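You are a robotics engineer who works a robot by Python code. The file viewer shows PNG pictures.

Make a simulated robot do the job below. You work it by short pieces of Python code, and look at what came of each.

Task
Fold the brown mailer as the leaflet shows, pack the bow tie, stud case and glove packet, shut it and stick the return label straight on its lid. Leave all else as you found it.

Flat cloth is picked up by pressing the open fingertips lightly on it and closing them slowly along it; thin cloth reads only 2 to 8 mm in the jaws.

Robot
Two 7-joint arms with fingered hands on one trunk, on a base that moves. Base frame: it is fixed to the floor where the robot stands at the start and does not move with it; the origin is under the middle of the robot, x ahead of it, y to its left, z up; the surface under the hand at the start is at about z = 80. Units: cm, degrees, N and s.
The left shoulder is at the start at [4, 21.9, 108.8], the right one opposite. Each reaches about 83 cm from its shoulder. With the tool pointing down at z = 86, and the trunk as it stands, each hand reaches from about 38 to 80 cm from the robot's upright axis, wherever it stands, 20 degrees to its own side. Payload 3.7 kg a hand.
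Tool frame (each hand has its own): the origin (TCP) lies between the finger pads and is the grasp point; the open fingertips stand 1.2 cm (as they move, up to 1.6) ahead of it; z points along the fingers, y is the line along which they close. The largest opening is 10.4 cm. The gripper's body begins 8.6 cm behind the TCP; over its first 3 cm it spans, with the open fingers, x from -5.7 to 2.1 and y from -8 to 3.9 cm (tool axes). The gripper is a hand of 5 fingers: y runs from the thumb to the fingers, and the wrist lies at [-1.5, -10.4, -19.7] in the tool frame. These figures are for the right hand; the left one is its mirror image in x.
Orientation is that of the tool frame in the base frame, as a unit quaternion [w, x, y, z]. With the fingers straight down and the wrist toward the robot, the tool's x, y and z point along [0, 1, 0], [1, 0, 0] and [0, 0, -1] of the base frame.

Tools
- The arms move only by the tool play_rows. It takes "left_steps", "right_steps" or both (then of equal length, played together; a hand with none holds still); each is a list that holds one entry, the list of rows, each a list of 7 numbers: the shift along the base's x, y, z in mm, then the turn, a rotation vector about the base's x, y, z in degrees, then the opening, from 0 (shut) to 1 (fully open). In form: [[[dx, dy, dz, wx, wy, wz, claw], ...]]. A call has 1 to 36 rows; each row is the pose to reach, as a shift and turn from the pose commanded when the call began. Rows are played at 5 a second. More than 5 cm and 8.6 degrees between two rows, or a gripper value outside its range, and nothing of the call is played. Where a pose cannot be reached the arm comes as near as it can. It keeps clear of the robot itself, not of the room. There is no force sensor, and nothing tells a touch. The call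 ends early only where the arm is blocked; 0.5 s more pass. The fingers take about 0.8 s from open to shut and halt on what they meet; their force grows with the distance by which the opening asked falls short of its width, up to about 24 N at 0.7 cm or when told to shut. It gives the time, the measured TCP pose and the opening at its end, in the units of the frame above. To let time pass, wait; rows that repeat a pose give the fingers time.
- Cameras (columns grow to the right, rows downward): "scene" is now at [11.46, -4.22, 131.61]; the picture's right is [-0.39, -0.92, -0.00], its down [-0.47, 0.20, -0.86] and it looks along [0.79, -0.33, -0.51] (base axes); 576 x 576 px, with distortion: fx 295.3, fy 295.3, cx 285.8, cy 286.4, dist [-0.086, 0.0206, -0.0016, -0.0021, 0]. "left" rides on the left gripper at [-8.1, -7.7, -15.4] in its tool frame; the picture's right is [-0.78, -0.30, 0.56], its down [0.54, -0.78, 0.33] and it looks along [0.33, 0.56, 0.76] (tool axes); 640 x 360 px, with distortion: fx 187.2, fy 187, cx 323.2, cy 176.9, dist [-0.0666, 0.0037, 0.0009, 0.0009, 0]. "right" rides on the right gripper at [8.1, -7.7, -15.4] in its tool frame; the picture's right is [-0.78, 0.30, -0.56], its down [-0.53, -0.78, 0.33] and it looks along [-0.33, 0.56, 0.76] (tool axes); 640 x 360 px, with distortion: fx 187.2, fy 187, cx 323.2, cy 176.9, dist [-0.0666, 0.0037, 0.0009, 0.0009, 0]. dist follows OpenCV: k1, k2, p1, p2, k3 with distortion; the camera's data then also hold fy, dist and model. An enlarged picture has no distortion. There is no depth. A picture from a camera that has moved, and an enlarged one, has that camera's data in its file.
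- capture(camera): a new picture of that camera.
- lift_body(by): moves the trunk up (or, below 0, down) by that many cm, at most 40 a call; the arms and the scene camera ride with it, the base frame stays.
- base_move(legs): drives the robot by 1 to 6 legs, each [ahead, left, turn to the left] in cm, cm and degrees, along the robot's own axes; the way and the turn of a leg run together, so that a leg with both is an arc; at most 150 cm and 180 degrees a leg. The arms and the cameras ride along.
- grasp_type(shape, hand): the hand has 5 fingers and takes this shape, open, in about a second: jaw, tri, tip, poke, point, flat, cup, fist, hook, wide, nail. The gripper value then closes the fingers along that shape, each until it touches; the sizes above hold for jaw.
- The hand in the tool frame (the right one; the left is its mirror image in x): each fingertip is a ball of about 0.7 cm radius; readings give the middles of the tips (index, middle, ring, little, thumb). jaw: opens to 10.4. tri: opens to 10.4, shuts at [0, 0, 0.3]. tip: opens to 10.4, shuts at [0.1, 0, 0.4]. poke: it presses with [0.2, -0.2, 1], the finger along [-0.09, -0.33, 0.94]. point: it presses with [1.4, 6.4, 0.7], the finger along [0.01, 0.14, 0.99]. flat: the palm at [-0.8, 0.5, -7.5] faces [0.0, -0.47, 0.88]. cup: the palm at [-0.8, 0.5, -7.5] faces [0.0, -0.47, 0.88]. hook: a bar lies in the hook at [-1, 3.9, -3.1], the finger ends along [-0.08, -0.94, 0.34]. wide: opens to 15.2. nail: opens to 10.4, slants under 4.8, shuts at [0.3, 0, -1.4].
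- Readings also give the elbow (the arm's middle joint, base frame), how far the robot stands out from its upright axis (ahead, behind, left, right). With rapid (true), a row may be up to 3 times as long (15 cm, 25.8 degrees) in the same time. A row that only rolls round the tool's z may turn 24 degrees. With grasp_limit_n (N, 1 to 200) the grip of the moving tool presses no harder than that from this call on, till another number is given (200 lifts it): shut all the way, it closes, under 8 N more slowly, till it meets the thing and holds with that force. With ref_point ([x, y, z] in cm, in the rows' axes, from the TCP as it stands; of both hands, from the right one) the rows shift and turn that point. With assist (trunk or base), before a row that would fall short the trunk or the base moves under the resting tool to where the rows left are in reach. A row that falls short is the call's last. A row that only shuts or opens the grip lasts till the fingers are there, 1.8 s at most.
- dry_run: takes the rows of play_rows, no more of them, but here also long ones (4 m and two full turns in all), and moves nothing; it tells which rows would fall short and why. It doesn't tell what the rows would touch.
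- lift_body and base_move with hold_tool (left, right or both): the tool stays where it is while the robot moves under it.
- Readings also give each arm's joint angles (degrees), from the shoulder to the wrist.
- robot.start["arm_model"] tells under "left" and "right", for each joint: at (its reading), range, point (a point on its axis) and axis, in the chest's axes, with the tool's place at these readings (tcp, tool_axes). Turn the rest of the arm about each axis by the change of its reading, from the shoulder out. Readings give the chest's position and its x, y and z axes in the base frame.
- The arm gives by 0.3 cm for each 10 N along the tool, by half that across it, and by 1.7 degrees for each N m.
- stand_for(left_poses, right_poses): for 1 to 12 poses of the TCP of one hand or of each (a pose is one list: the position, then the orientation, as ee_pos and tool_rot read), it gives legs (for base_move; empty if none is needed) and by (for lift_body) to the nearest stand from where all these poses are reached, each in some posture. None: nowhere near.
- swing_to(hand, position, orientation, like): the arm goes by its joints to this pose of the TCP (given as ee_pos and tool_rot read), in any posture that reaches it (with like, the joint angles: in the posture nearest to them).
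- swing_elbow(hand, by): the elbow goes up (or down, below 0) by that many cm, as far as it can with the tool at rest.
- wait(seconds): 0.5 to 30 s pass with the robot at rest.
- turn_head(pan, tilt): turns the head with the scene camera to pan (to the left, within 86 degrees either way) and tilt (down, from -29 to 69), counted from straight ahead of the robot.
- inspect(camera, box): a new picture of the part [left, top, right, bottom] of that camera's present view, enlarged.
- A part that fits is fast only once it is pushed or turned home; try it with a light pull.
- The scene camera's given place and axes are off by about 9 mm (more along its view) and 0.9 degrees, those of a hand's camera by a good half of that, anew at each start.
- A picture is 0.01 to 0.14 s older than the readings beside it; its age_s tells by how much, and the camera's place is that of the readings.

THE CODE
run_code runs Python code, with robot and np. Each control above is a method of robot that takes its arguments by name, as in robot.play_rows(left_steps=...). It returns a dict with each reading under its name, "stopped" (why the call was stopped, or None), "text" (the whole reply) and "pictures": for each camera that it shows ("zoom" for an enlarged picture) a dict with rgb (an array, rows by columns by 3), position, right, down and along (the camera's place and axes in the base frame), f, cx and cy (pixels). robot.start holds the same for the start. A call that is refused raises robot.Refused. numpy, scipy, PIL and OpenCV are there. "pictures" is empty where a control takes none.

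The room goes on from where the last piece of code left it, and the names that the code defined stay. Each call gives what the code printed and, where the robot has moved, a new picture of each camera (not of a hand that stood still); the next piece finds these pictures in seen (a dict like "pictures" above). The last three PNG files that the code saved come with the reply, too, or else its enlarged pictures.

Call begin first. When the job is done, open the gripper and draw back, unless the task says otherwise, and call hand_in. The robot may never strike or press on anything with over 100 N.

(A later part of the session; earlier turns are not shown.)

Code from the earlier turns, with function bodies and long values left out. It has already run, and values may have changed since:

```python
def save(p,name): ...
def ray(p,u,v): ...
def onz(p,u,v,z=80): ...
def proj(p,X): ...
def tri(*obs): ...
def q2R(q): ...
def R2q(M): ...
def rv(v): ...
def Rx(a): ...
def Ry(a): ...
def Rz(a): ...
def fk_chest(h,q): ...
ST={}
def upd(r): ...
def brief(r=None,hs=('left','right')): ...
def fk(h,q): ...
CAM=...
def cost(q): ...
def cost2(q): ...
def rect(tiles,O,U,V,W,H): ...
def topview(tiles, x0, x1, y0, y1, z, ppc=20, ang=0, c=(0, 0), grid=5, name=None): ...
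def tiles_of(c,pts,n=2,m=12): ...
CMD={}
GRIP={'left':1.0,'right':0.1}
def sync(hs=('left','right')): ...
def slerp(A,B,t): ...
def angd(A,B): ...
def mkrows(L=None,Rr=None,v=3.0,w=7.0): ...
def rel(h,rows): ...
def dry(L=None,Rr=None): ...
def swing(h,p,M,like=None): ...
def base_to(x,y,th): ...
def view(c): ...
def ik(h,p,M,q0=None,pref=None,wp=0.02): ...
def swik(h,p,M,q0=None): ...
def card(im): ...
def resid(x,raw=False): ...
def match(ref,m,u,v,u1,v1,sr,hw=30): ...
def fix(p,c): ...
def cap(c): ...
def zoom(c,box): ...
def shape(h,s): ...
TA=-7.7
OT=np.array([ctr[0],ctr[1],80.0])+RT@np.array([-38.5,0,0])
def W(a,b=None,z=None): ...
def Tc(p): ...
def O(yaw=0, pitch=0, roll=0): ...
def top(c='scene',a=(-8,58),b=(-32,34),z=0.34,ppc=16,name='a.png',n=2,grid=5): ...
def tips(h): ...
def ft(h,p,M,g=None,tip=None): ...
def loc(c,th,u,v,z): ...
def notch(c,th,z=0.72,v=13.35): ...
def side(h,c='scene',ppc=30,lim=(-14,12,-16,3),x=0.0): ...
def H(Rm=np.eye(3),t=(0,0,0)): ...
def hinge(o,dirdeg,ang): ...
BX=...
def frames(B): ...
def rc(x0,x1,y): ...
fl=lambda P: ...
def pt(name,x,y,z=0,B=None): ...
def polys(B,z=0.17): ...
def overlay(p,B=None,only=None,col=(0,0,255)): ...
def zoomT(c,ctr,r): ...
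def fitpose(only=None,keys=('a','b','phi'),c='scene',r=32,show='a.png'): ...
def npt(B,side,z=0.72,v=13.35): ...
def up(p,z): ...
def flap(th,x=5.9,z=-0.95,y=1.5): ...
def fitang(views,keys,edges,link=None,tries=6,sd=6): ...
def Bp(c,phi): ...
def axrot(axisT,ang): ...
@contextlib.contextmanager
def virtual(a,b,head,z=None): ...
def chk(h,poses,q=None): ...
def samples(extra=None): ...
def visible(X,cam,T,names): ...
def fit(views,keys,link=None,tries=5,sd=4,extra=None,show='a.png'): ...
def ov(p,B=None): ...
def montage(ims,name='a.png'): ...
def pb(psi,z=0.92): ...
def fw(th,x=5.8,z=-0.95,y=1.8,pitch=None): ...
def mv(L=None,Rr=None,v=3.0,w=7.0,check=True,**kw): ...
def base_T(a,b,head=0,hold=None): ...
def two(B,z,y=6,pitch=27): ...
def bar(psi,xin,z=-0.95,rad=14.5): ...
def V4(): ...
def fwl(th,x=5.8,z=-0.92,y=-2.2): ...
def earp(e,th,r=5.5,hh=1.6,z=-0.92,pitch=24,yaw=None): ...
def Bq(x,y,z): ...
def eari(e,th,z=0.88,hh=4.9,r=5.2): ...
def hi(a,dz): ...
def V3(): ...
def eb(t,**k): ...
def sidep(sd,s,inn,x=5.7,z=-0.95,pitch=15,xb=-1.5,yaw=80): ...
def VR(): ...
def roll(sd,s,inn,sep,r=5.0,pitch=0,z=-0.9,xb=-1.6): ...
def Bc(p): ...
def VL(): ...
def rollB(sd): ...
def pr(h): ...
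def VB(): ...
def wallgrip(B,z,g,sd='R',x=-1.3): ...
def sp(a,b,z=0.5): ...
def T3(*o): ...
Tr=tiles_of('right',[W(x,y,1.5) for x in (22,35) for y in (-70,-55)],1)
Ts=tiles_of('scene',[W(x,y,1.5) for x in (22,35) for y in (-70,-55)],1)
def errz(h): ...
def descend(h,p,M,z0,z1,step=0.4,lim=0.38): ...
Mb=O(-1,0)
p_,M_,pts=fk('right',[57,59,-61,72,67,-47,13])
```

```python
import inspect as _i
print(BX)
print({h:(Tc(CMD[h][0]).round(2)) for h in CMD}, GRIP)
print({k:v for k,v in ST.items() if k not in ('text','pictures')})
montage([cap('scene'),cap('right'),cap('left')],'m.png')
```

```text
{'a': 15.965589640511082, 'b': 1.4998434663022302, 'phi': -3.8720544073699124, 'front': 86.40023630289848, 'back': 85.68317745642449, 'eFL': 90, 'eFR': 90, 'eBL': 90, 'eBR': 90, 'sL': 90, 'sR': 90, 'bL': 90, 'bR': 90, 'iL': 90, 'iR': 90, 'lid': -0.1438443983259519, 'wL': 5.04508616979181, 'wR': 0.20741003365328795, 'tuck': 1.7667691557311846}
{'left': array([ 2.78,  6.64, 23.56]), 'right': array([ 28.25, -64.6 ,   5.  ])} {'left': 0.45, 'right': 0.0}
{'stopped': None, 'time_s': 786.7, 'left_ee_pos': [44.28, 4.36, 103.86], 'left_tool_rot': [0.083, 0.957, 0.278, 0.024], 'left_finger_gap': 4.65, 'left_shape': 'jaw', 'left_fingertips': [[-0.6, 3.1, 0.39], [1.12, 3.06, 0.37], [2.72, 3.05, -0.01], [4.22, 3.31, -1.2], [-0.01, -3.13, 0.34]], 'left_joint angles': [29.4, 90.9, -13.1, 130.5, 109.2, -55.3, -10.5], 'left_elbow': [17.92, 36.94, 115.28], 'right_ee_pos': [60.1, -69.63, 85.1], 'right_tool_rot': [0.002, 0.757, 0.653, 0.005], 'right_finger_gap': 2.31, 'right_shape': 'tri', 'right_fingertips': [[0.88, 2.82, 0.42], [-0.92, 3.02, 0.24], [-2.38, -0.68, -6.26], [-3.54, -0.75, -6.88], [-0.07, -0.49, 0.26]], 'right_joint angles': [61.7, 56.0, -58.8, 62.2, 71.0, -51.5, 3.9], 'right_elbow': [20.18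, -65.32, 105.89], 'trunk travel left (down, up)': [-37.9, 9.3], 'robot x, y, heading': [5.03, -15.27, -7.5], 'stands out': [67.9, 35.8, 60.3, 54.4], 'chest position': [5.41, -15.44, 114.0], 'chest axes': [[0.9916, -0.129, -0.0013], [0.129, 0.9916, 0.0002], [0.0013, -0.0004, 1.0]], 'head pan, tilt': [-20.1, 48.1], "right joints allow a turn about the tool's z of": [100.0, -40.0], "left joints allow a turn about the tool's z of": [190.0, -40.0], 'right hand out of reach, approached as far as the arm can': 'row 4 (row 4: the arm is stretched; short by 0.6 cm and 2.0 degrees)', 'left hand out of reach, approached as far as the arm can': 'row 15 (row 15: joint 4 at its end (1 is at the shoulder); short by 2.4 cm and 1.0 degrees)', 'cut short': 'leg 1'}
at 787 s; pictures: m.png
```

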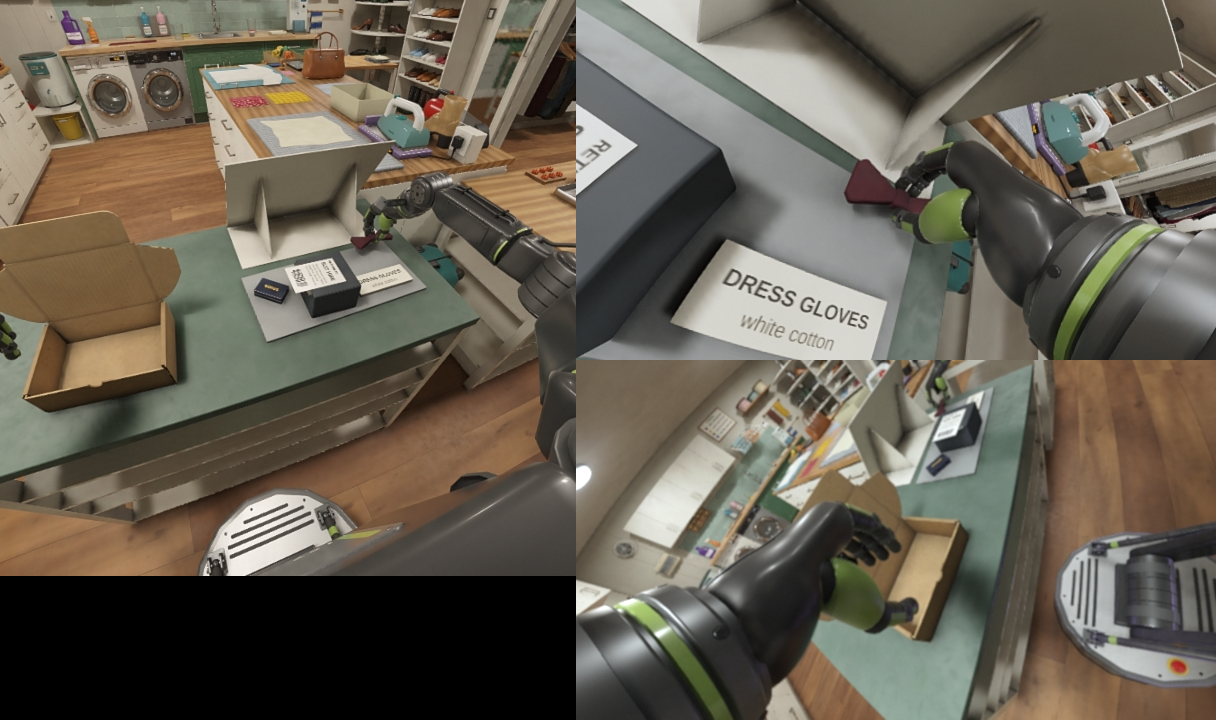

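```python
sync()
mv(Rr=[(W(26,-64,9),O(-1,0),0.0),(W(20,-62.5,17),O(-1,0),0.0),(W(14,-45,20),O(10,0),0.0)],v=2.0)
mv(L=[(W(4,22,24),O(-30,10),0.45)],v=3.0)
print(ST['right_finger_gap'],ST['right_fingertips'])
for p in [Bq(1.3,-3.6,3),Bq(1.3,-3.6,14)]:
    print(p, chk('right',[(W(p),O(-3.9,0))]))
```

```text
r at [ 48.46 -48.   100.05] err [0.02 0.15 0.05] rot 0.5 gap 2.04 q [ 71  66 -55 119  68 -81  39]
l at [ 47.44  19.66 103.94] err [-0.07  0.07 -0.06] rot 0.3 gap 4.65 q [ 43 114 -42 117 130 -42 -32]
2.05 [[0.84, 2.78, 0.36], [-0.82, 2.86, 0.29], [-2.52, -0.4, -6.58], [-3.68, -0.58, -7.02], [-0.01, -0.53, 0.37]]
r [ 63 -12 -78  69  23 -89  79] 0.0 0.0 elbow [ -2. -31.  21.] wrist [ 6. -3. 23.]
[17.02 -2.18  3.  ] [ 63.18 -12.5  -77.87  68.63  22.53 -89.13  79.2 ]
r [ 80 -12 -79  73  40 -96  82] 0.0 0.0 elbow [  1. -31.  29.] wrist [ 6. -3. 34.]
[17.02 -2.18 14.  ] [ 80.37 -11.6  -79.06  73.17  39.98 -95.57  82.02]
at 793 s; pictures: scene, right, left
```

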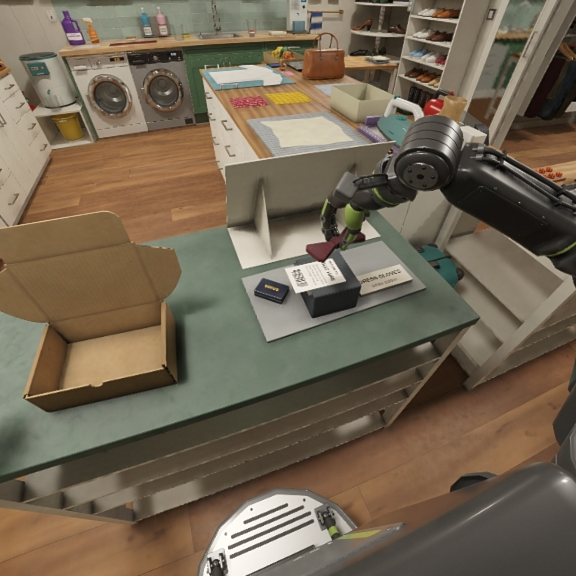

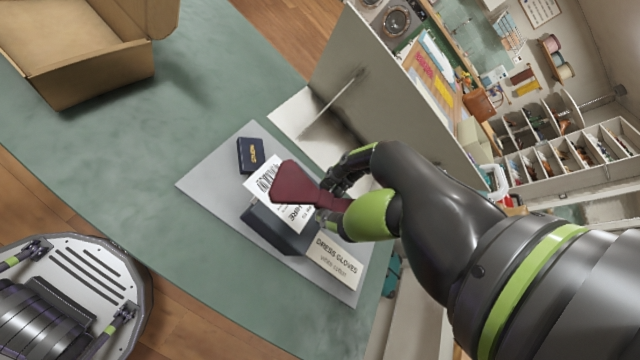

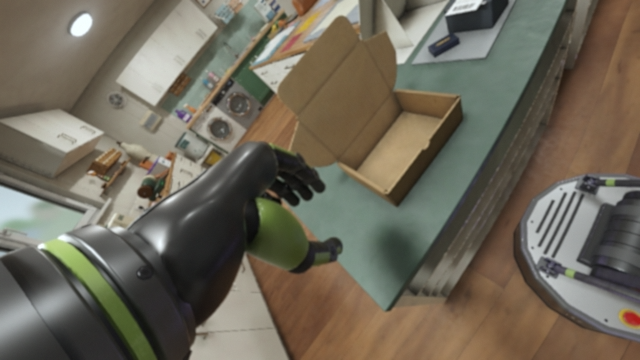

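```python
Mb=O(-2,0)
mv(Rr=[(W(12,-20,19),O(5,0),0.0),(W(Bq(0.3,-3.4,16)),Mb,0.0),(W(Bq(0.5,-3.4,11)),Mb,0.0)],v=2.0)
r=robot.turn_head(pan=10,tilt=50); upd(r)
print(ST['right_finger_gap'],ST['right_fingertips'])
z1=zoomT('scene',Bq(0,0,6),20); z2=zoomT('left',Bq(0,0,6),18); z3=cap('right')
montage([z1,z2,z3],'m.png')
```

```text
r at [56.42 -5.65 91.  ] err [-0.01  0.11  0.  ] rot 0.4 gap 2.34 q [ 85 -11 -91  75  48 -88  89]
2.02 [[1.01, 2.69, 0.46], [-0.82, 2.86, 0.29], [-2.52, -0.4, -6.58], [-3.68, -0.58, -7.02], [-0.08, -0.53, 0.26]]
at 801 s; pictures: scene, right, m.png
```

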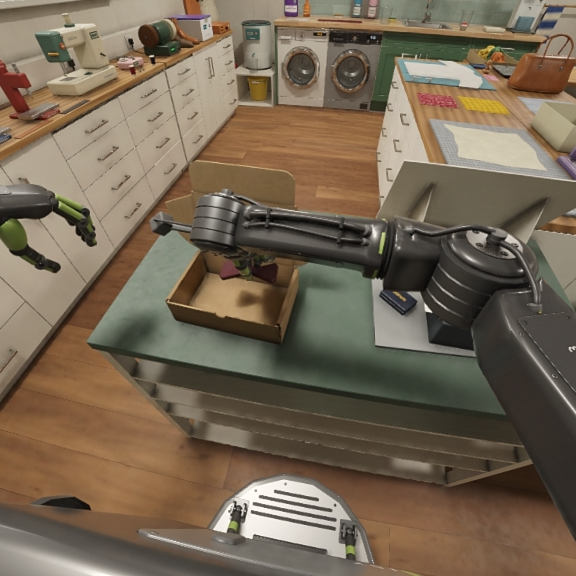

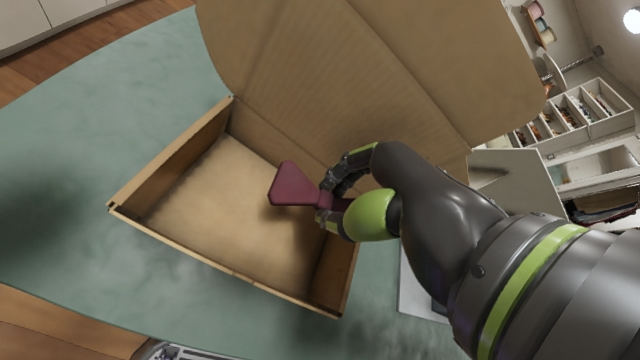

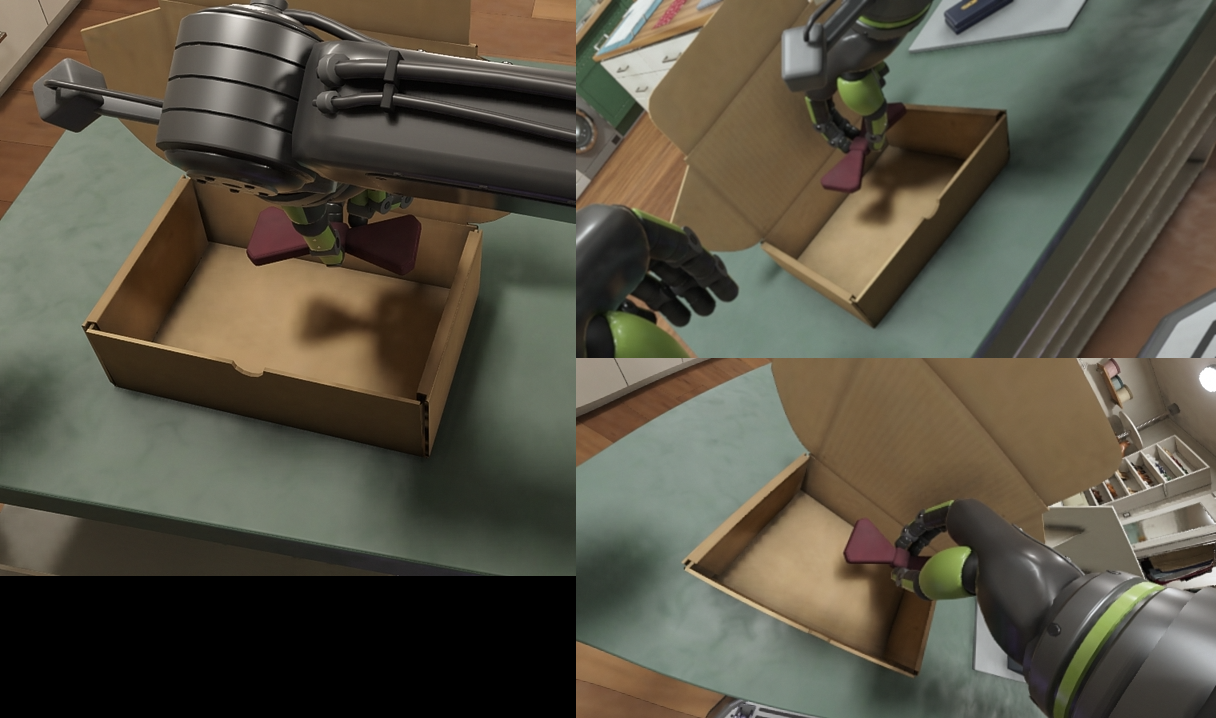

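```python
print(Bc(T3((z1,252,238),(z2,266,186))), Bc(T3((z1,413,245),(z2,318,108))))
print(Bc(T3((z1,262,211),(z3,279,163))),Bc(T3((z1,248,262),(z3,269,201))))
mv(Rr=[(W(Bq(0.7,-2.8,6)),Mb,0.0),(W(Bq(0.7,-2.8,3.2)),Mb,0.0)],v=1.5)
z1=zoomT('scene',Bq(0,0,4),16); z2=zoomT('left',Bq(0,0,4),16); z3=cap('right')
montage([z1,z2,z3],'m.png')
```

```text
Traceback (most recent call last):
  File "code107", line 1, in <module>
    print(Bc(T3((z1,252,238),(z2,266,186))), Bc(T3((z1,413,245),(z2,318,108))))
          ~~^^^^^^^^^^^^^^^^^^^^^^^^^^^^^^^
  File "code83", line 3, in Bc
    def Bc(p): return Rz(-BX['phi'])@(np.array(p)-[BX['a'],BX['b'],0])
                                      ~~~~~~~~^^^
ValueError: setting an array element with a sequence. The requested array has an inhomogeneous shape after 1 dimensions. The detected shape was (2,) + inhomogeneous part.
at 801 s; pictures: none, as the robot has not moved
```

```python
print(T3((z1,252,238),(z2,266,186)))
def B3(*a):
    r=T3(*a); return Bc(r[0]).round(2), np.round(r[1],2)
print(B3((z1,252,238),(z2,266,186)), B3((z1,413,245),(z2,318,108)))
print(B3((z1,262,211),(z3,279,163)),B3((z1,248,262),(z3,269,201)))
mv(Rr=[(W(Bq(0.7,-2.8,6)),Mb,0.0),(W(Bq(0.7,-2.8,3.4)),Mb,0.0)],v=1.5)
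z1=zoomT('scene',Bq(0,0,4),16); z2=zoomT('left',Bq(0,0,4),16); z3=cap('right')
montage([z1,z2,z3],'m.png')
```

```text
(array([15.96,  3.84, 10.66]), [0.04, 0.04])
(array([-0.17,  2.33, 10.66]), array([0.04, 0.04])) (array([ 1.55, -8.45, 10.59]), array([0.37, 0.37]))
(array([ 2.58,  2.91, 10.24]), array([0.23, 0.23])) (array([-1.7 ,  1.98, 10.17]), array([0.12, 0.12]))
r at [56.7  -5.23 83.29] err [-0.05 -0.02 -0.11] rot 0.4 gap 2.01 q [ 75 -12 -93  69  39 -83  89]
at 802 s; pictures: scene, right, m.png
```

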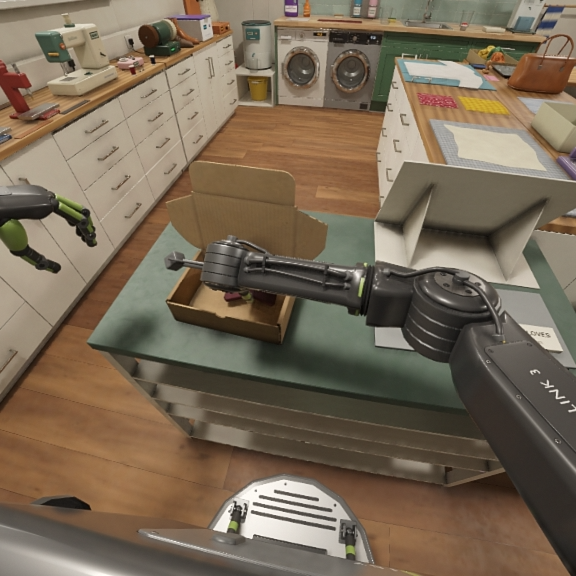

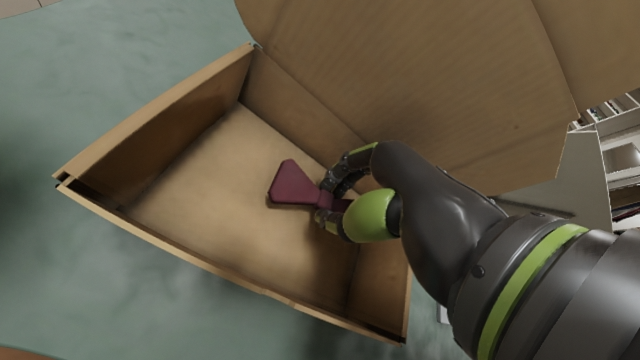

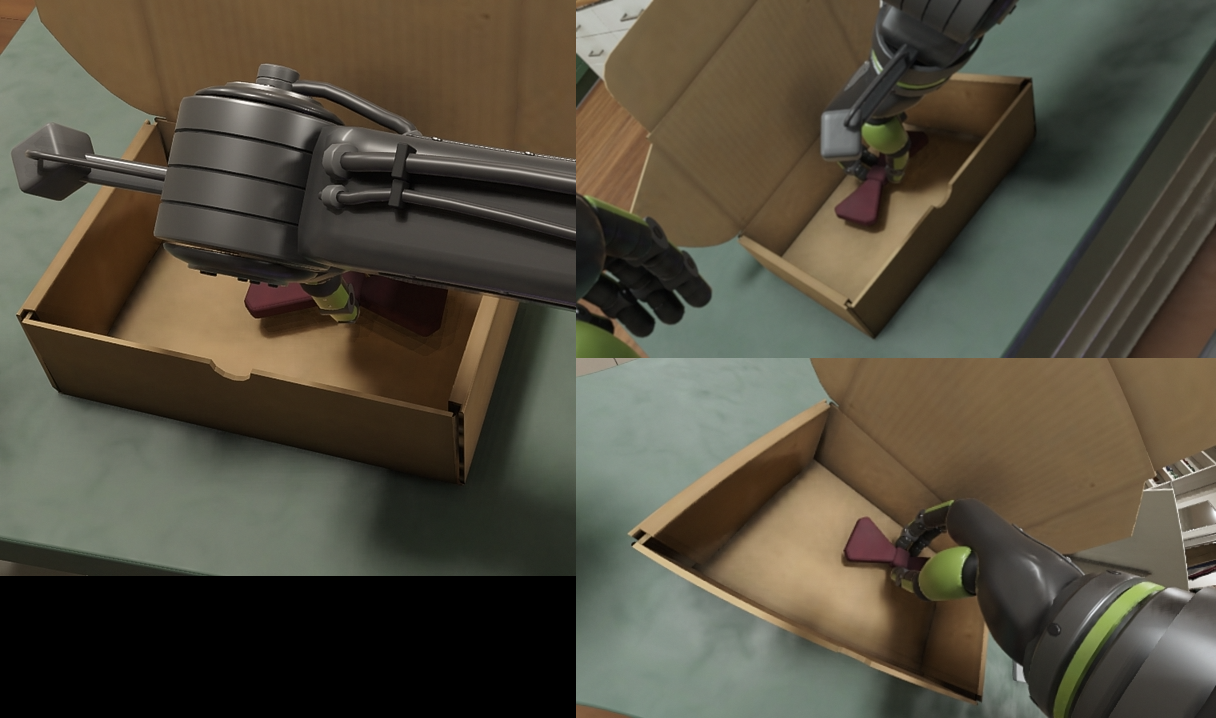

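```python
Mb2=O(-8,0)
mv(Rr=[(W(Bq(1.3,-3.5,3.0)),Mb2,0.0),(W(Bq(1.3,-3.5,1.95)),Mb2,0.0),None],v=0.7)
mv(Rr=[(W(Bq(1.3,-3.5,1.95)),Mb2,0.25),(W(Bq(1.3,-3.5,1.95)),Mb2,0.46),None,None],v=0.7)
print(ST['right_fingertips'])
mv(Rr=[(W(Bq(1.2,-3.5,5)),Mb2,0.46),(W(Bq(0,-3.5,13)),O(0,0),0.46),(W(10,-22,19),O(10,0),0.46)],v=1.8)
z1=zoomT('scene',Bq(0,0,4),16); z2=zoomT('scene',(20,-42,3),16)
montage([z1,z2],'m.png')
```

```text
r at [57.06 -5.86 81.95] err [-0.13  0.16  0.  ] rot 0.4 gap 2.01 q [ 73 -14 -93  66  38 -84  93]
r at [57.06 -5.87 81.97] err [-0.13  0.15  0.02] rot 0.4 gap 4.8 q [ 73 -14 -93  66  38 -84  93]
[[0.93, 3.02, 0.44], [-0.92, 3.05, 0.41], [-2.44, -0.62, -5.57], [-3.68, -0.78, -6.34], [-0.04, -3.18, 0.29]]
r at [ 47.5  -24.63  99.06] err [-0.06  0.19  0.06] rot 0.2 gap 4.8 q [ 90  30 -80 122  59 -92  80]
at 810 s; pictures: scene, right, m.png
```

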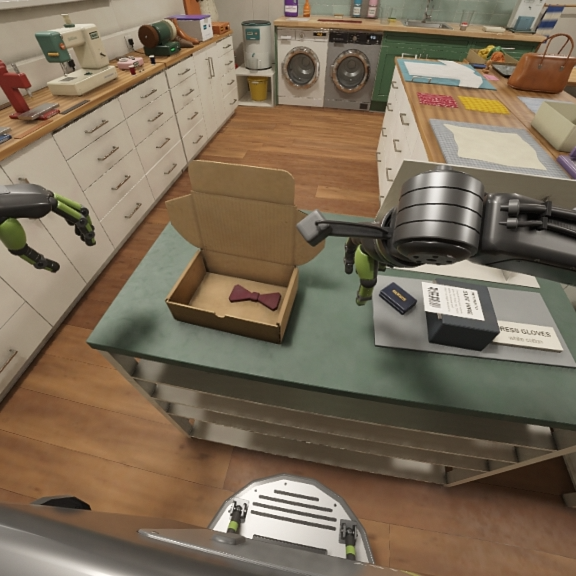

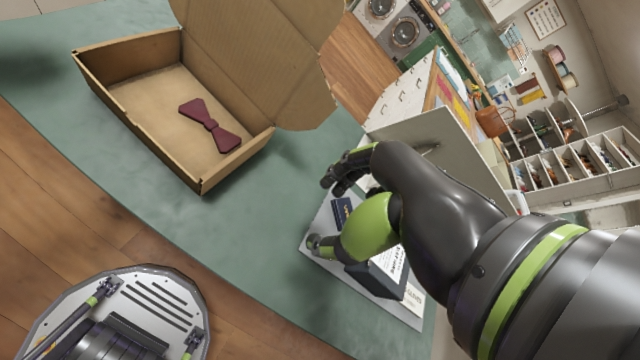

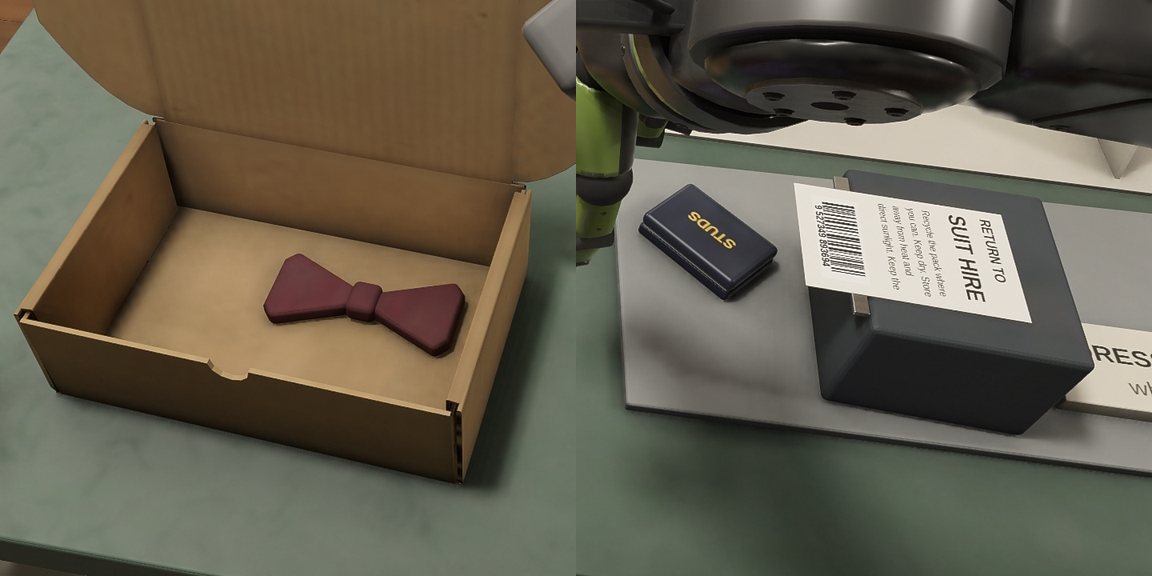

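```python
def Bon(p,u,v,z):
    return Bc(Tc(onz(p,u,v,W(0,0,z)[2]))).round(2)
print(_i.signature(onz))
for uv in [(298,255),(264,308),(460,287),(438,349),(364,298)]:
    print(uv,Bon(z1,*uv,1.9 if uv[0]!=364 else 2.3))
for uv in [(688,184),(643,217),(731,287),(779,250)]:
    print(uv,Tc(onz(z2,uv[0]-576,uv[1],W(0,0,2.9)[2])).round(2))
for uv in [(794,183),(807,286),(1031,323),(1001,214)]:
    print(uv,Tc(onz(z2,uv[0]-576,uv[1],W(0,0,8.4)[2])).round(2))
```

```text
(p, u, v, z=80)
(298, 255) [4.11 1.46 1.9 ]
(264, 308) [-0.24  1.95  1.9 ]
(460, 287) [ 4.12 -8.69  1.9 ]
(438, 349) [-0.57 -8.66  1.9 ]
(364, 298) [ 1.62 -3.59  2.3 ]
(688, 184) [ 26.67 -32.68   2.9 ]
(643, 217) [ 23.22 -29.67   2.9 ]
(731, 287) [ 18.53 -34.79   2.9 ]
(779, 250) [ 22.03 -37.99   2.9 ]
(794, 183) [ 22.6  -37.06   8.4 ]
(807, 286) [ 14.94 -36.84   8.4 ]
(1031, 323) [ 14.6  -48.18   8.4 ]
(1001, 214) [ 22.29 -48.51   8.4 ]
at 810 s; pictures: none, as the robot has not moved
```

```python
shape('right','poke')
Mp=O(-4,0)
P=lambda x,y,z: ft('right',Bq(x,y,z),Mp)
mv(Rr=[P(-0.9,-3.5,13),P(-0.9,-3.5,4),P(-0.9,-3.5,0.75)],v=2.0)
mv(Rr=[P(2.1,-3.5,0.75),None],v=0.5)
mv(Rr=[P(0.8,-3.5,1.0),P(0.3,-3.5,13),ft('right',(6,-30,22),O(10,0))],v=2.0)
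z1=zoomT('scene',Bq(0,0,4),16)
montage([z1],'m.png')
```

```text
right poke 0.0 [[0.15, 0.62, 0.44], [-0.9, -0.34, -4.14], [-2.54, -0.69, -5.27], [-3.85, -0.83, -5.47], [0.95, -0.04, -3.8]]
r at [54.94 -5.67 81.34] err [0.01 0.1  0.31] rot 0.1 gap 0.0 q [ 71 -11 -92  72  34 -86  92]
r at [57.63 -6.08 81.33] err [-0.24  0.29  0.3 ] rot 0.5 gap 0.0 q [ 71 -12 -91  66  35 -82  87]
r at [ 42.45 -32.2  102.43] err [-0.01  0.22  0.15] rot 0.5 gap 0.0 q [ 93  47 -74 135  69 -93  75]
at 823 s; pictures: scene, right, m.png
```

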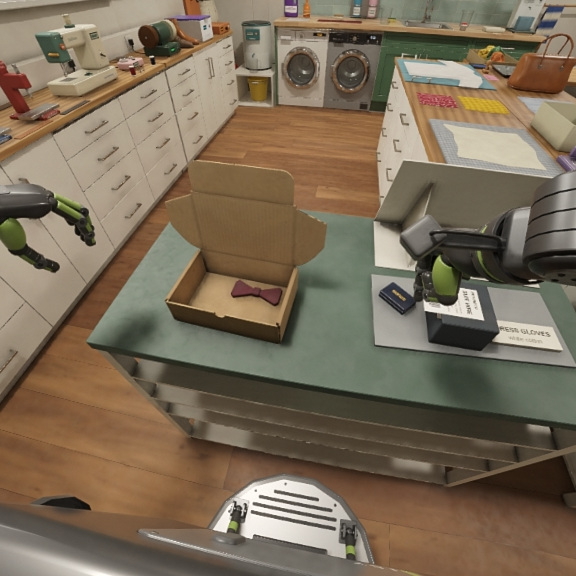

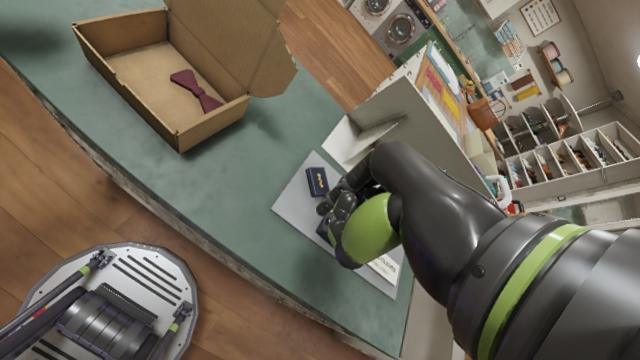

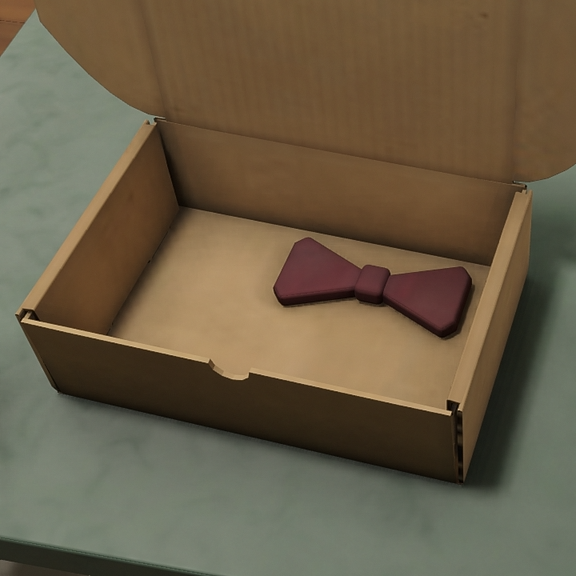

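```python
for uv in [(303,238),(275,292),(468,268),(446,331),(374,280)]:
    print(uv,Bon(z1,*uv,1.9 if uv[0]!=374 else 2.3))
mv(Rr=[ft('right',(4,-56,24),O(20,0))],v=3.0)
shape('left','tri')
Ms=O(-41.8,0)
mv(L=[(W(3,5,24),O(-35,5),0.65),(W(6,-15,22),O(-40,0),0.65),(W(22.9,-33.2,14),Ms,0.65),(W(23.05,-33.3,9),Ms,0.65)],v=3.0)
print(ST['left_fingertips'])
r=robot.turn_head(pan=-12,tilt=48); upd(r)
z1=zoomT('scene',(22,-35,7),16); z2=zoomT('right',(22,-35,7),16); z3=cap('left')
montage([z1,z2,z3],'m.png')
```

```text
(303, 238) [5.47 1.73 1.9 ]
(275, 292) [1.03 1.84 1.9 ]
(468, 268) [ 5.65 -8.7   1.9 ]
(446, 331) [ 0.75 -8.69  1.9 ]
(374, 280) [ 3.04 -3.66  2.3 ]
r at [ 37.07 -57.79 104.36] err [0.03 0.14 0.08] rot 0.4 gap 0.0 q [ 85  97 -65 122  97 -70   8]
left tri 10.1 [[-0.76, 5.37, 0.43], [0.95, 5.81, 0.45], [2.48, -0.74, -5.01], [3.57, -0.79, -5.71], [-0.08, -5.9, 0.2]]
DRY: left hand would fall short: row 15, 16, 17, 18, 19, 20, 21, 22, 23, 24 (row 15: joint 1, 2 at its end (1 is at the shoulder); short by 2.8 cm and 0.0 degrees; another posture of the arm reaches the last pose; with assist the robot looks for a place from which the rows are in reach)
left fingertips at the last pose, as now bent (base frame): [[61.9, -42.4, 88.6], [63.4, -41.6, 88.6], [60.3, -35.5, 93.9], [61.1, -34.7, 94.6], [55.1, -33.3, 88.7]]
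Traceback (most recent call last):
  File "code112", line 6, in <module>
    mv(L=[(W(3,5,24),O(-35,5),0.65),(W(6,-15,22),O(-40,0),0.65),(W(22.9,-33.2,14),Ms,0.65),(W(23.05,-33.3,9),Ms,0.65)],v=3.0)
    ~~^^^^^^^^^^^^^^^^^^^^^^^^^^^^^^^^^^^^^^^^^^^^^^^^^^^^^^^^^^^^^^^^^^^^^^^^^^^^^^^^^^^^^^^^^^^^^^^^^^^^^^^^^^^^^^^^^^^^^^^
  File "code57", line 6, in mv
    if 'every row is in reach' not in r['text']: print('DRY:',r['text'][:700]);raise RuntimeError('not in reach, nothing moved')
                                                                               ^^^^^^^^^^^^^^^^^^^^^^^^^^^^^^^^^^^^^^^^^^^^^^^^^
RuntimeError: not in reach, nothing moved
at 827 s; pictures: scene, right, left
```

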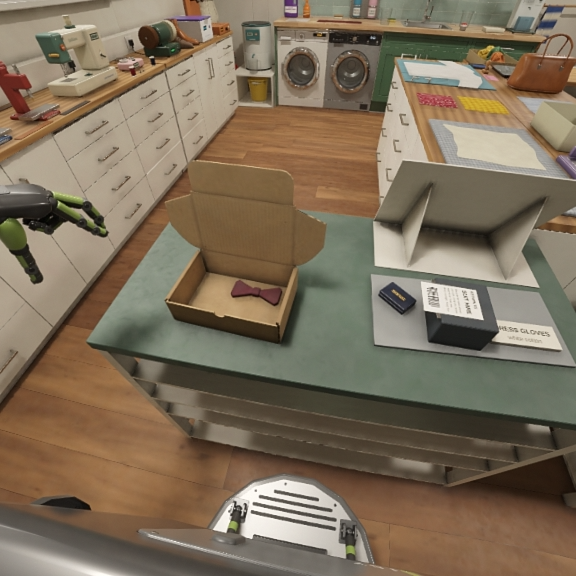

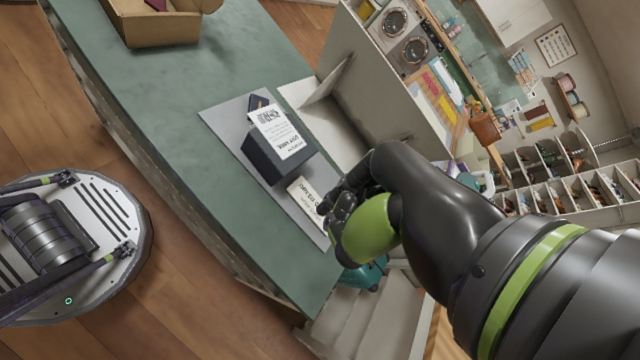

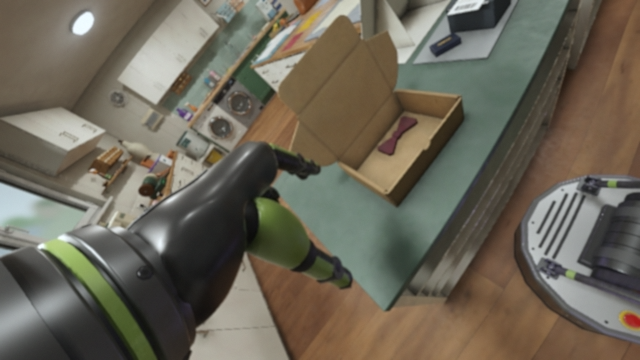

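```python
print(robot.start['arm_model']['left'] if False else [j['range'] for j in robot.start['arm_model']['left']['joints']] if 'joints' in robot.start['arm_model']['left'] else robot.start['arm_model']['left'].keys())
poses=[(W(23.05,-33.3,2),Ms),(W(23.05,-33.3,14),Ms),(W(10,-18,18),O(-30,0)),(W(Bq(-1,0,15)),O(-10,0)),(W(Bq(-1.3,5,2)),O(-4,0))]
q=chk('left',poses,np.array([-50,30,50,90,-60,-60,-30.]))
print(ST['left_joint angles'])
```

```text
dict_keys(['at', 'range', 'point', 'axis', 'slides', 'tcp', 'tool_axes'])
l [ 60  -8 -63  57  39 -61  15] 0.0 0.0 elbow [-2. -2. 20.] wrist [ 16. -25.  22.]
l [ 74  -7 -63  63  50 -71  19] 0.0 0.0 elbow [ 1. -1. 26.] wrist [ 16. -25.  34.]
l [ 68  22 -59 118  50 -96  48] 0.0 0.0 elbow [-1. 14. 24.] wrist [  2. -11.  38.]
l [ 48  42 -35 119  46 -96  37] 0.0 0.0 elbow [-10.  24.  19.] wrist [ 5.  5. 35.]
l [ 21  37 -21 114  29 -82  27] 0.0 0.0 elbow [-19.  23.  11.] wrist [ 5.  9. 22.]
[42.7, 114.3, -42.5, 117.3, 129.5, -41.3, -31.3]
at 827 s; pictures: none, as the robot has not moved
```

```python
p0=W(1,12,22);M0=O(-20,0)
q0=chk('left',[(p0,M0)],np.array([48,42,-35,119,46,-96,37.]))
print(robot.start['arm_model']['left']['range'])
swing('left',p0,M0,like=list(q0))
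print(ST['left_joint angles'])
mv(L=[(W(4,0,21),O(-25,0),0.65),(W(9,-16,19),O(-35,0),0.65),(W(22.9,-33.2,14),Ms,0.65),(W(23.05,-33.3,9),Ms,0.65)],v=3.0)
print(ST['left_fingertips'])
r=robot.turn_head(pan=-12,tilt=48); upd(r)
z1=zoomT('scene',(22,-35,7),16); z2=zoomT('right',(22,-35,7),16); z3=cap('left')
montage([z1,z2,z3],'m.png')
```

```text
l [ 17  67  15 137  81 -95  24] 0.0 0.0 elbow [-24.  33.  23.] wrist [-8. 17. 42.]
[[-66.0, 170.0], [-23.0, 147.0], [-147.0, 147.0], [2.0, 144.0], [-164.0, 164.0], [-115.0, 115.0], [-172.0, 172.0]]
l [ 43.18  10.09 101.88] y [ 0.89 -0.46 -0.  ] z [-0.  0. -1.] gap 10.3 q [15.0, 67.7, 16.8, 137.4, 81.5, -94.4, 23.1]
[15.0, 67.7, 16.8, 137.4, 81.5, -94.4, 23.1]
l at [ 58.96 -37.8   88.92] err [-0.02 -0.03 -0.08] rot 0.1 gap 6.89 q [ 77  -2 -79  64  58 -60  26]
[[-0.91, 4.1, 0.42], [0.95, 4.0, 0.4], [2.53, -0.72, -5.49], [3.69, -0.76, -6.1], [0.07, -4.11, 0.25]]
at 836 s; pictures: scene, left, m.png
```

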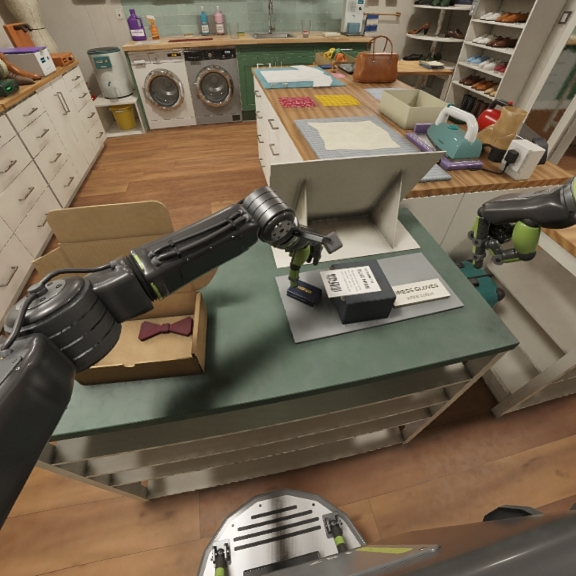

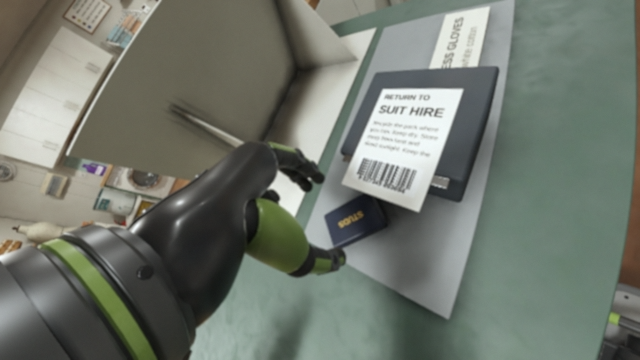

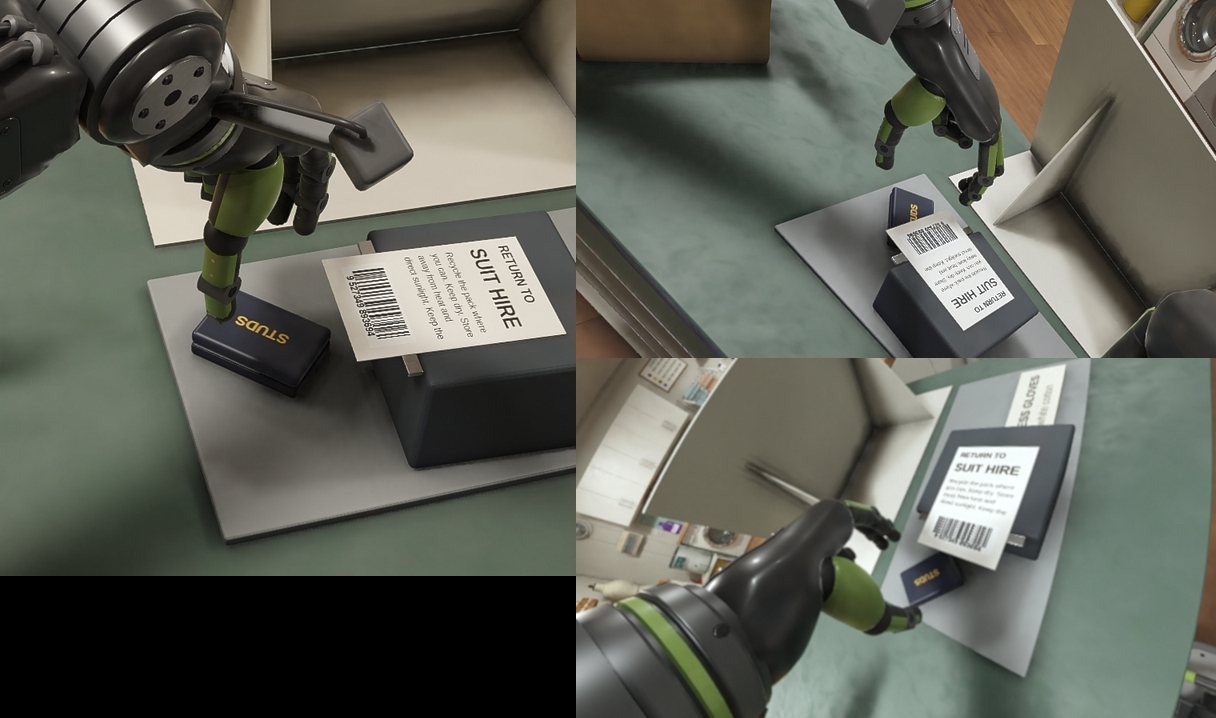

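```python
mv(L=[(W(23.1,-33.25,4.5),Ms,0.65)],v=1.0)
z1=zoomT('scene',(22,-35,7),11);z3=cap('left')
mv(L=[(W(23.1,-33.25,2.05),Ms,0.65),None],v=0.6)
z2=zoomT('scene',(22,-35,7),11);z4=cap('left')
montage([z1,z2,z3,z4],'m.png')
```

```text
l at [ 59.07 -37.64  84.6 ] err [0.03 0.08 0.1 ] rot 0.1 gap 6.89 q [ 76  -3 -86  61  59 -53  27]
l at [ 59.18 -37.67  81.9 ] err [ 0.14  0.05 -0.15] rot 0.1 gap 6.89 q [ 73  -3 -87  59  58 -51  26]
at 839 s; pictures: scene, left, m.png
```

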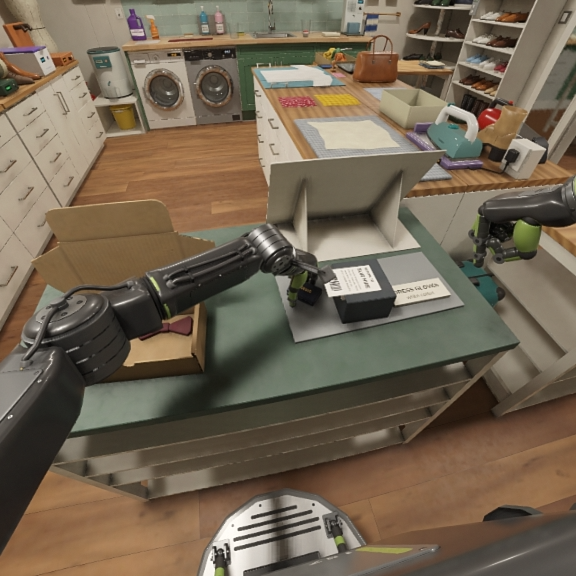

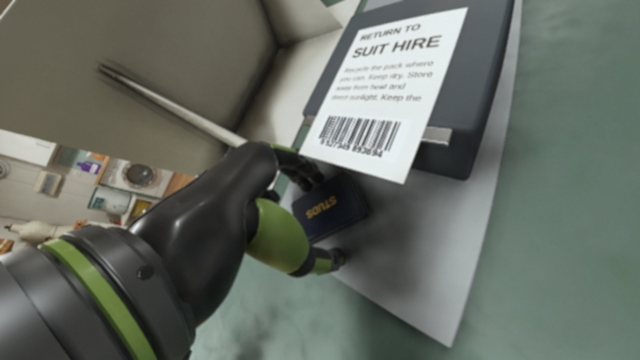

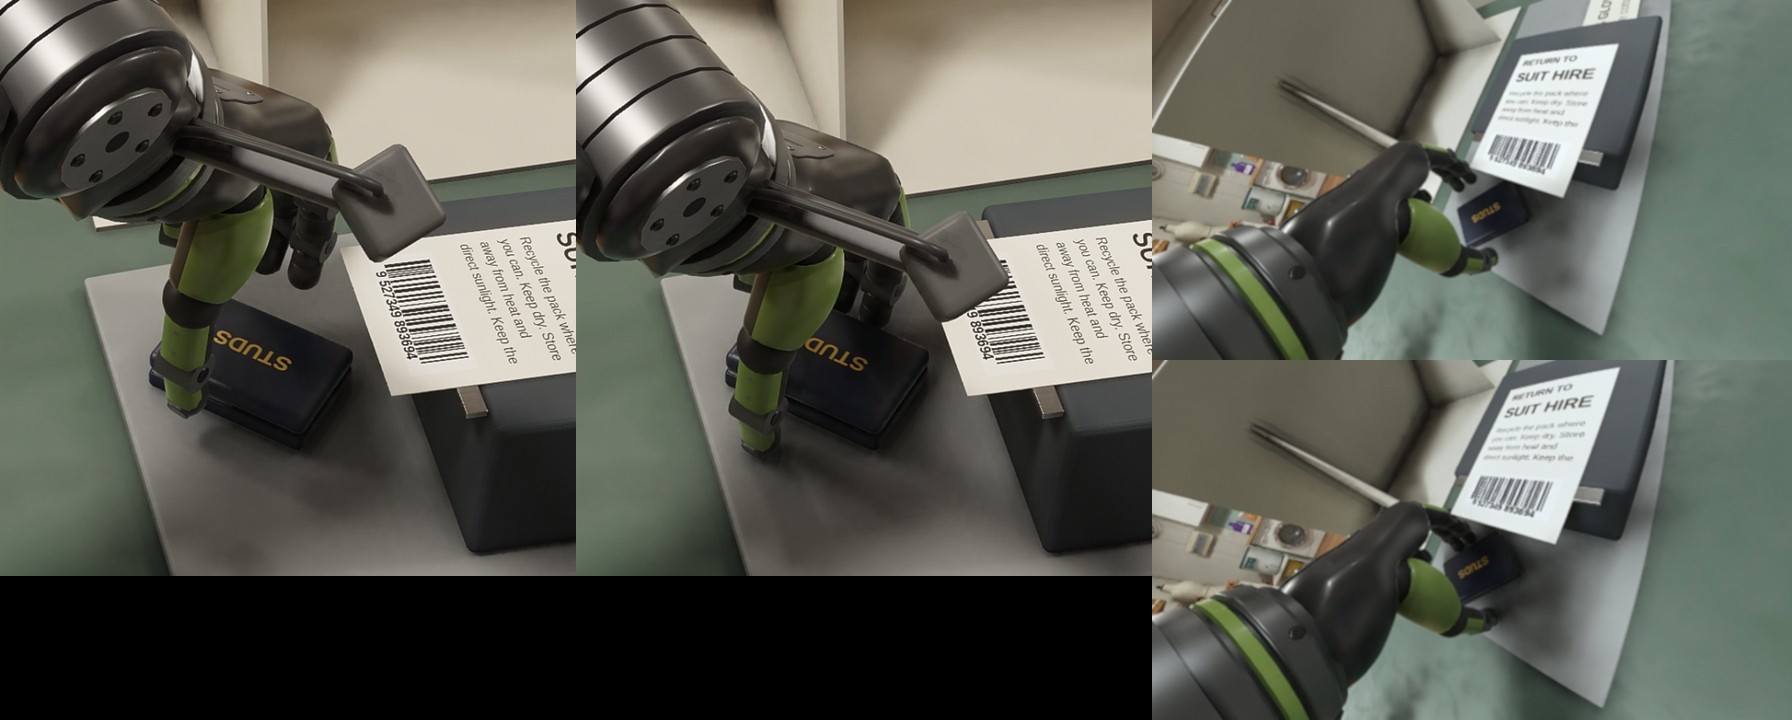

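```python
mv(L=[(W(23.1,-33.25,2.05),Ms,0.3),None,None,None,None],grasp_limit_n=9)
print(ST['left_finger_gap'],ST['left_fingertips'])
mv(L=[(W(23.1,-33.0,3.6),Ms,0.3),(W(22.5,-28.5,4.8),Ms,0.3),(W(21,-27,9),Ms,0.3)],v=1.0)
print(ST['left_finger_gap'],ST['left_fingertips'])
```

```text
l at [ 59.18 -37.7   81.92] err [ 0.14  0.02 -0.13] rot 0.1 gap 4.17 q [ 73  -3 -87  59  58 -51  26]
4.17 [[-0.96, 2.7, 0.35], [0.78, 2.66, 0.42], [2.6, -0.57, -6.42], [3.52, -0.61, -6.88], [0.01, -3.07, 0.37]]
l at [ 57.67 -31.27  89.02] err [-0.12 -0.02  0.02] rot 0.1 gap 4.17 q [ 79  11 -84  81  60 -60  31]
4.17 [[-0.96, 2.7, 0.35], [0.78, 2.66, 0.42], [2.47, -0.41, -6.62], [3.71, -0.52, -7.14], [0.01, -3.07, 0.37]]
at 844 s; pictures: scene, left
```

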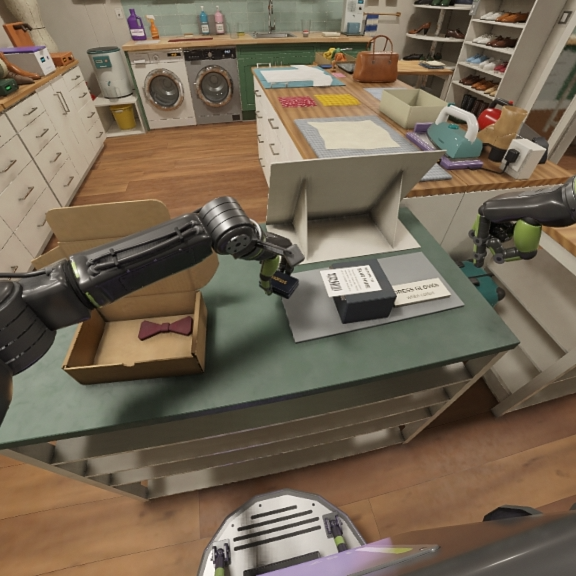

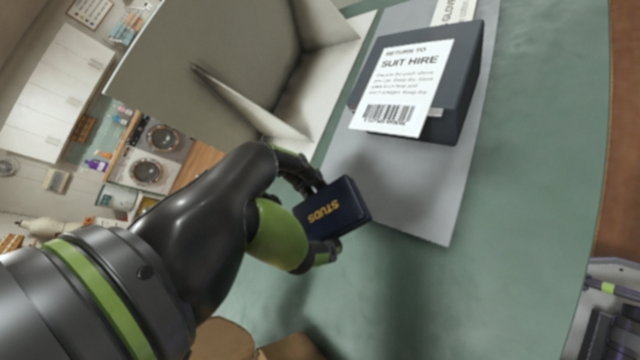

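```python
Mc=O(-6,0)
mv(L=[(W(13,-22,16),O(-32,0),0.3),(W(10,-10,16),O(-20,0),0.3),(W(Bq(-1.3,4,14)),Mc,0.3),(W(Bq(-1.3,5.4,9)),Mc,0.3),(W(Bq(-1.3,5.4,4.5)),Mc,0.3)],v=2.0)
r=robot.turn_head(pan=18,tilt=50); upd(r)
print(ST['left_finger_gap'])
z1=zoomT('scene',Bq(0,2,5),15); z2=zoomT('right',Bq(0,2,5),15)
montage([z1,z2],'m.png')
```

```text
l at [56.39  3.21 84.47] err [-0.04 -0.01 -0.03] rot 0.3 gap 4.13 q [ 67  63 -82 115  46 -59  56]
4.13
at 852 s; pictures: scene, left, m.png
```

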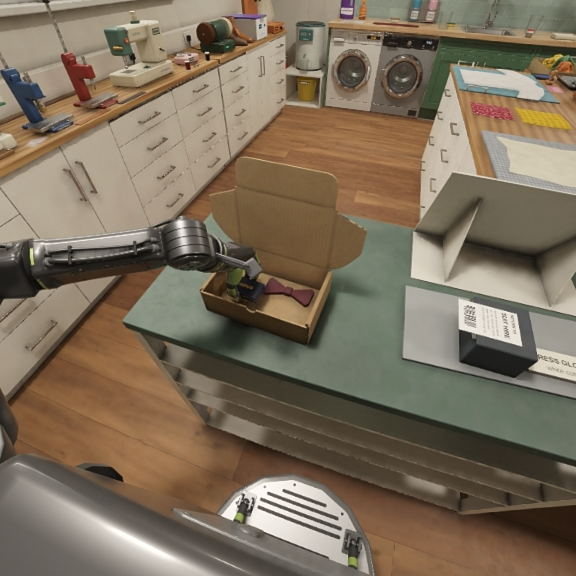

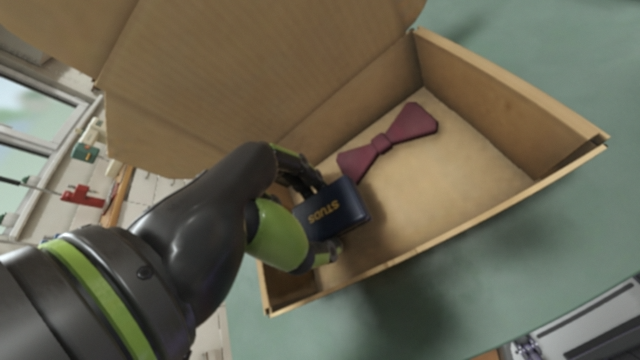

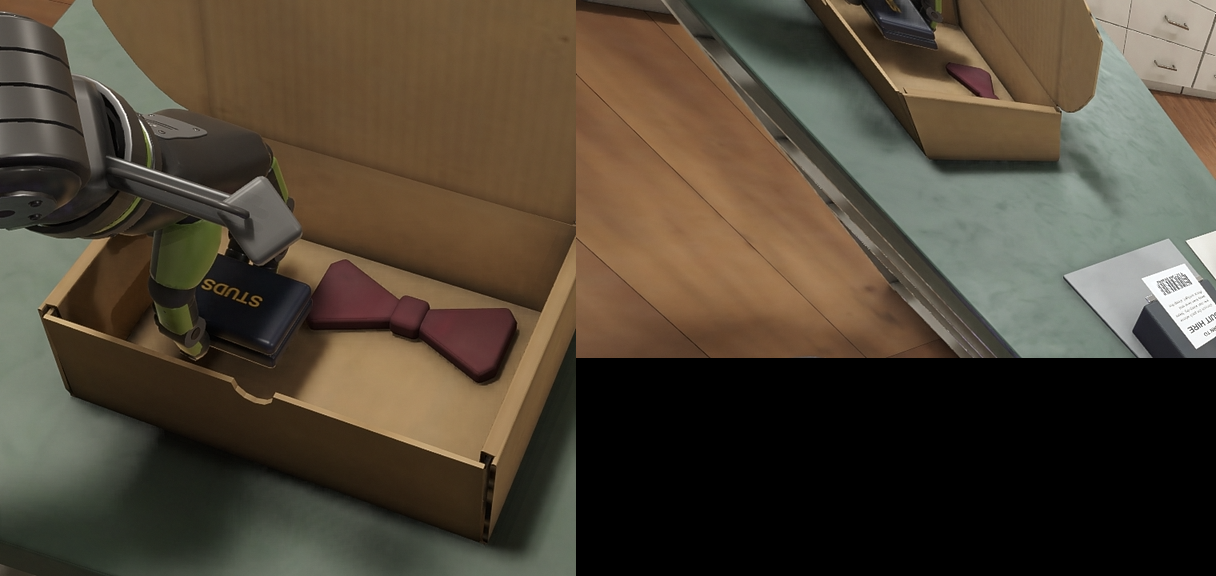

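```python
mv(L=[(W(Bq(-1.3,5.6,1.85)),Mc,0.3),None],v=0.6)
z1=zoomT('scene',Bq(0,2,5),15)
mv(L=[(W(Bq(-1.3,5.6,1.85)),Mc,0.45),(W(Bq(-1.3,5.6,1.85)),Mc,0.54),None,None],v=0.6)
print(ST['left_fingertips'])
mv(L=[(W(Bq(-1.3,5.6,6)),Mc,0.54),(W(Bq(-1.3,5.6,13)),Mc,0.54),(W(6,16,19),O(-15,0),0.54)],v=1.5)
z2=zoomT('scene',Bq(0,2,5),15)
montage([z1,z2],'m.png')
```

```text
l at [56.54  3.46 81.75] err [ 0.07  0.04 -0.1 ] rot 0.4 gap 4.03 q [ 64  63 -83 113  42 -56  57]
l at [56.5   3.3  81.85] err [ 0.03 -0.12  0.  ] rot 0.3 gap 5.66 q [ 64  63 -83 113  42 -56  57]
[[-0.91, 3.57, 0.43], [0.86, 3.52, 0.42], [2.47, -0.73, -5.57], [3.67, -0.85, -6.33], [-0.03, -3.54, 0.39]]
l at [48.62 13.4  98.89] err [-0.07  0.03 -0.11] rot 0.4 gap 5.66 q [ 80  92 -71 127  82 -63  24]
at 860 s; pictures: scene, left, m.png
```

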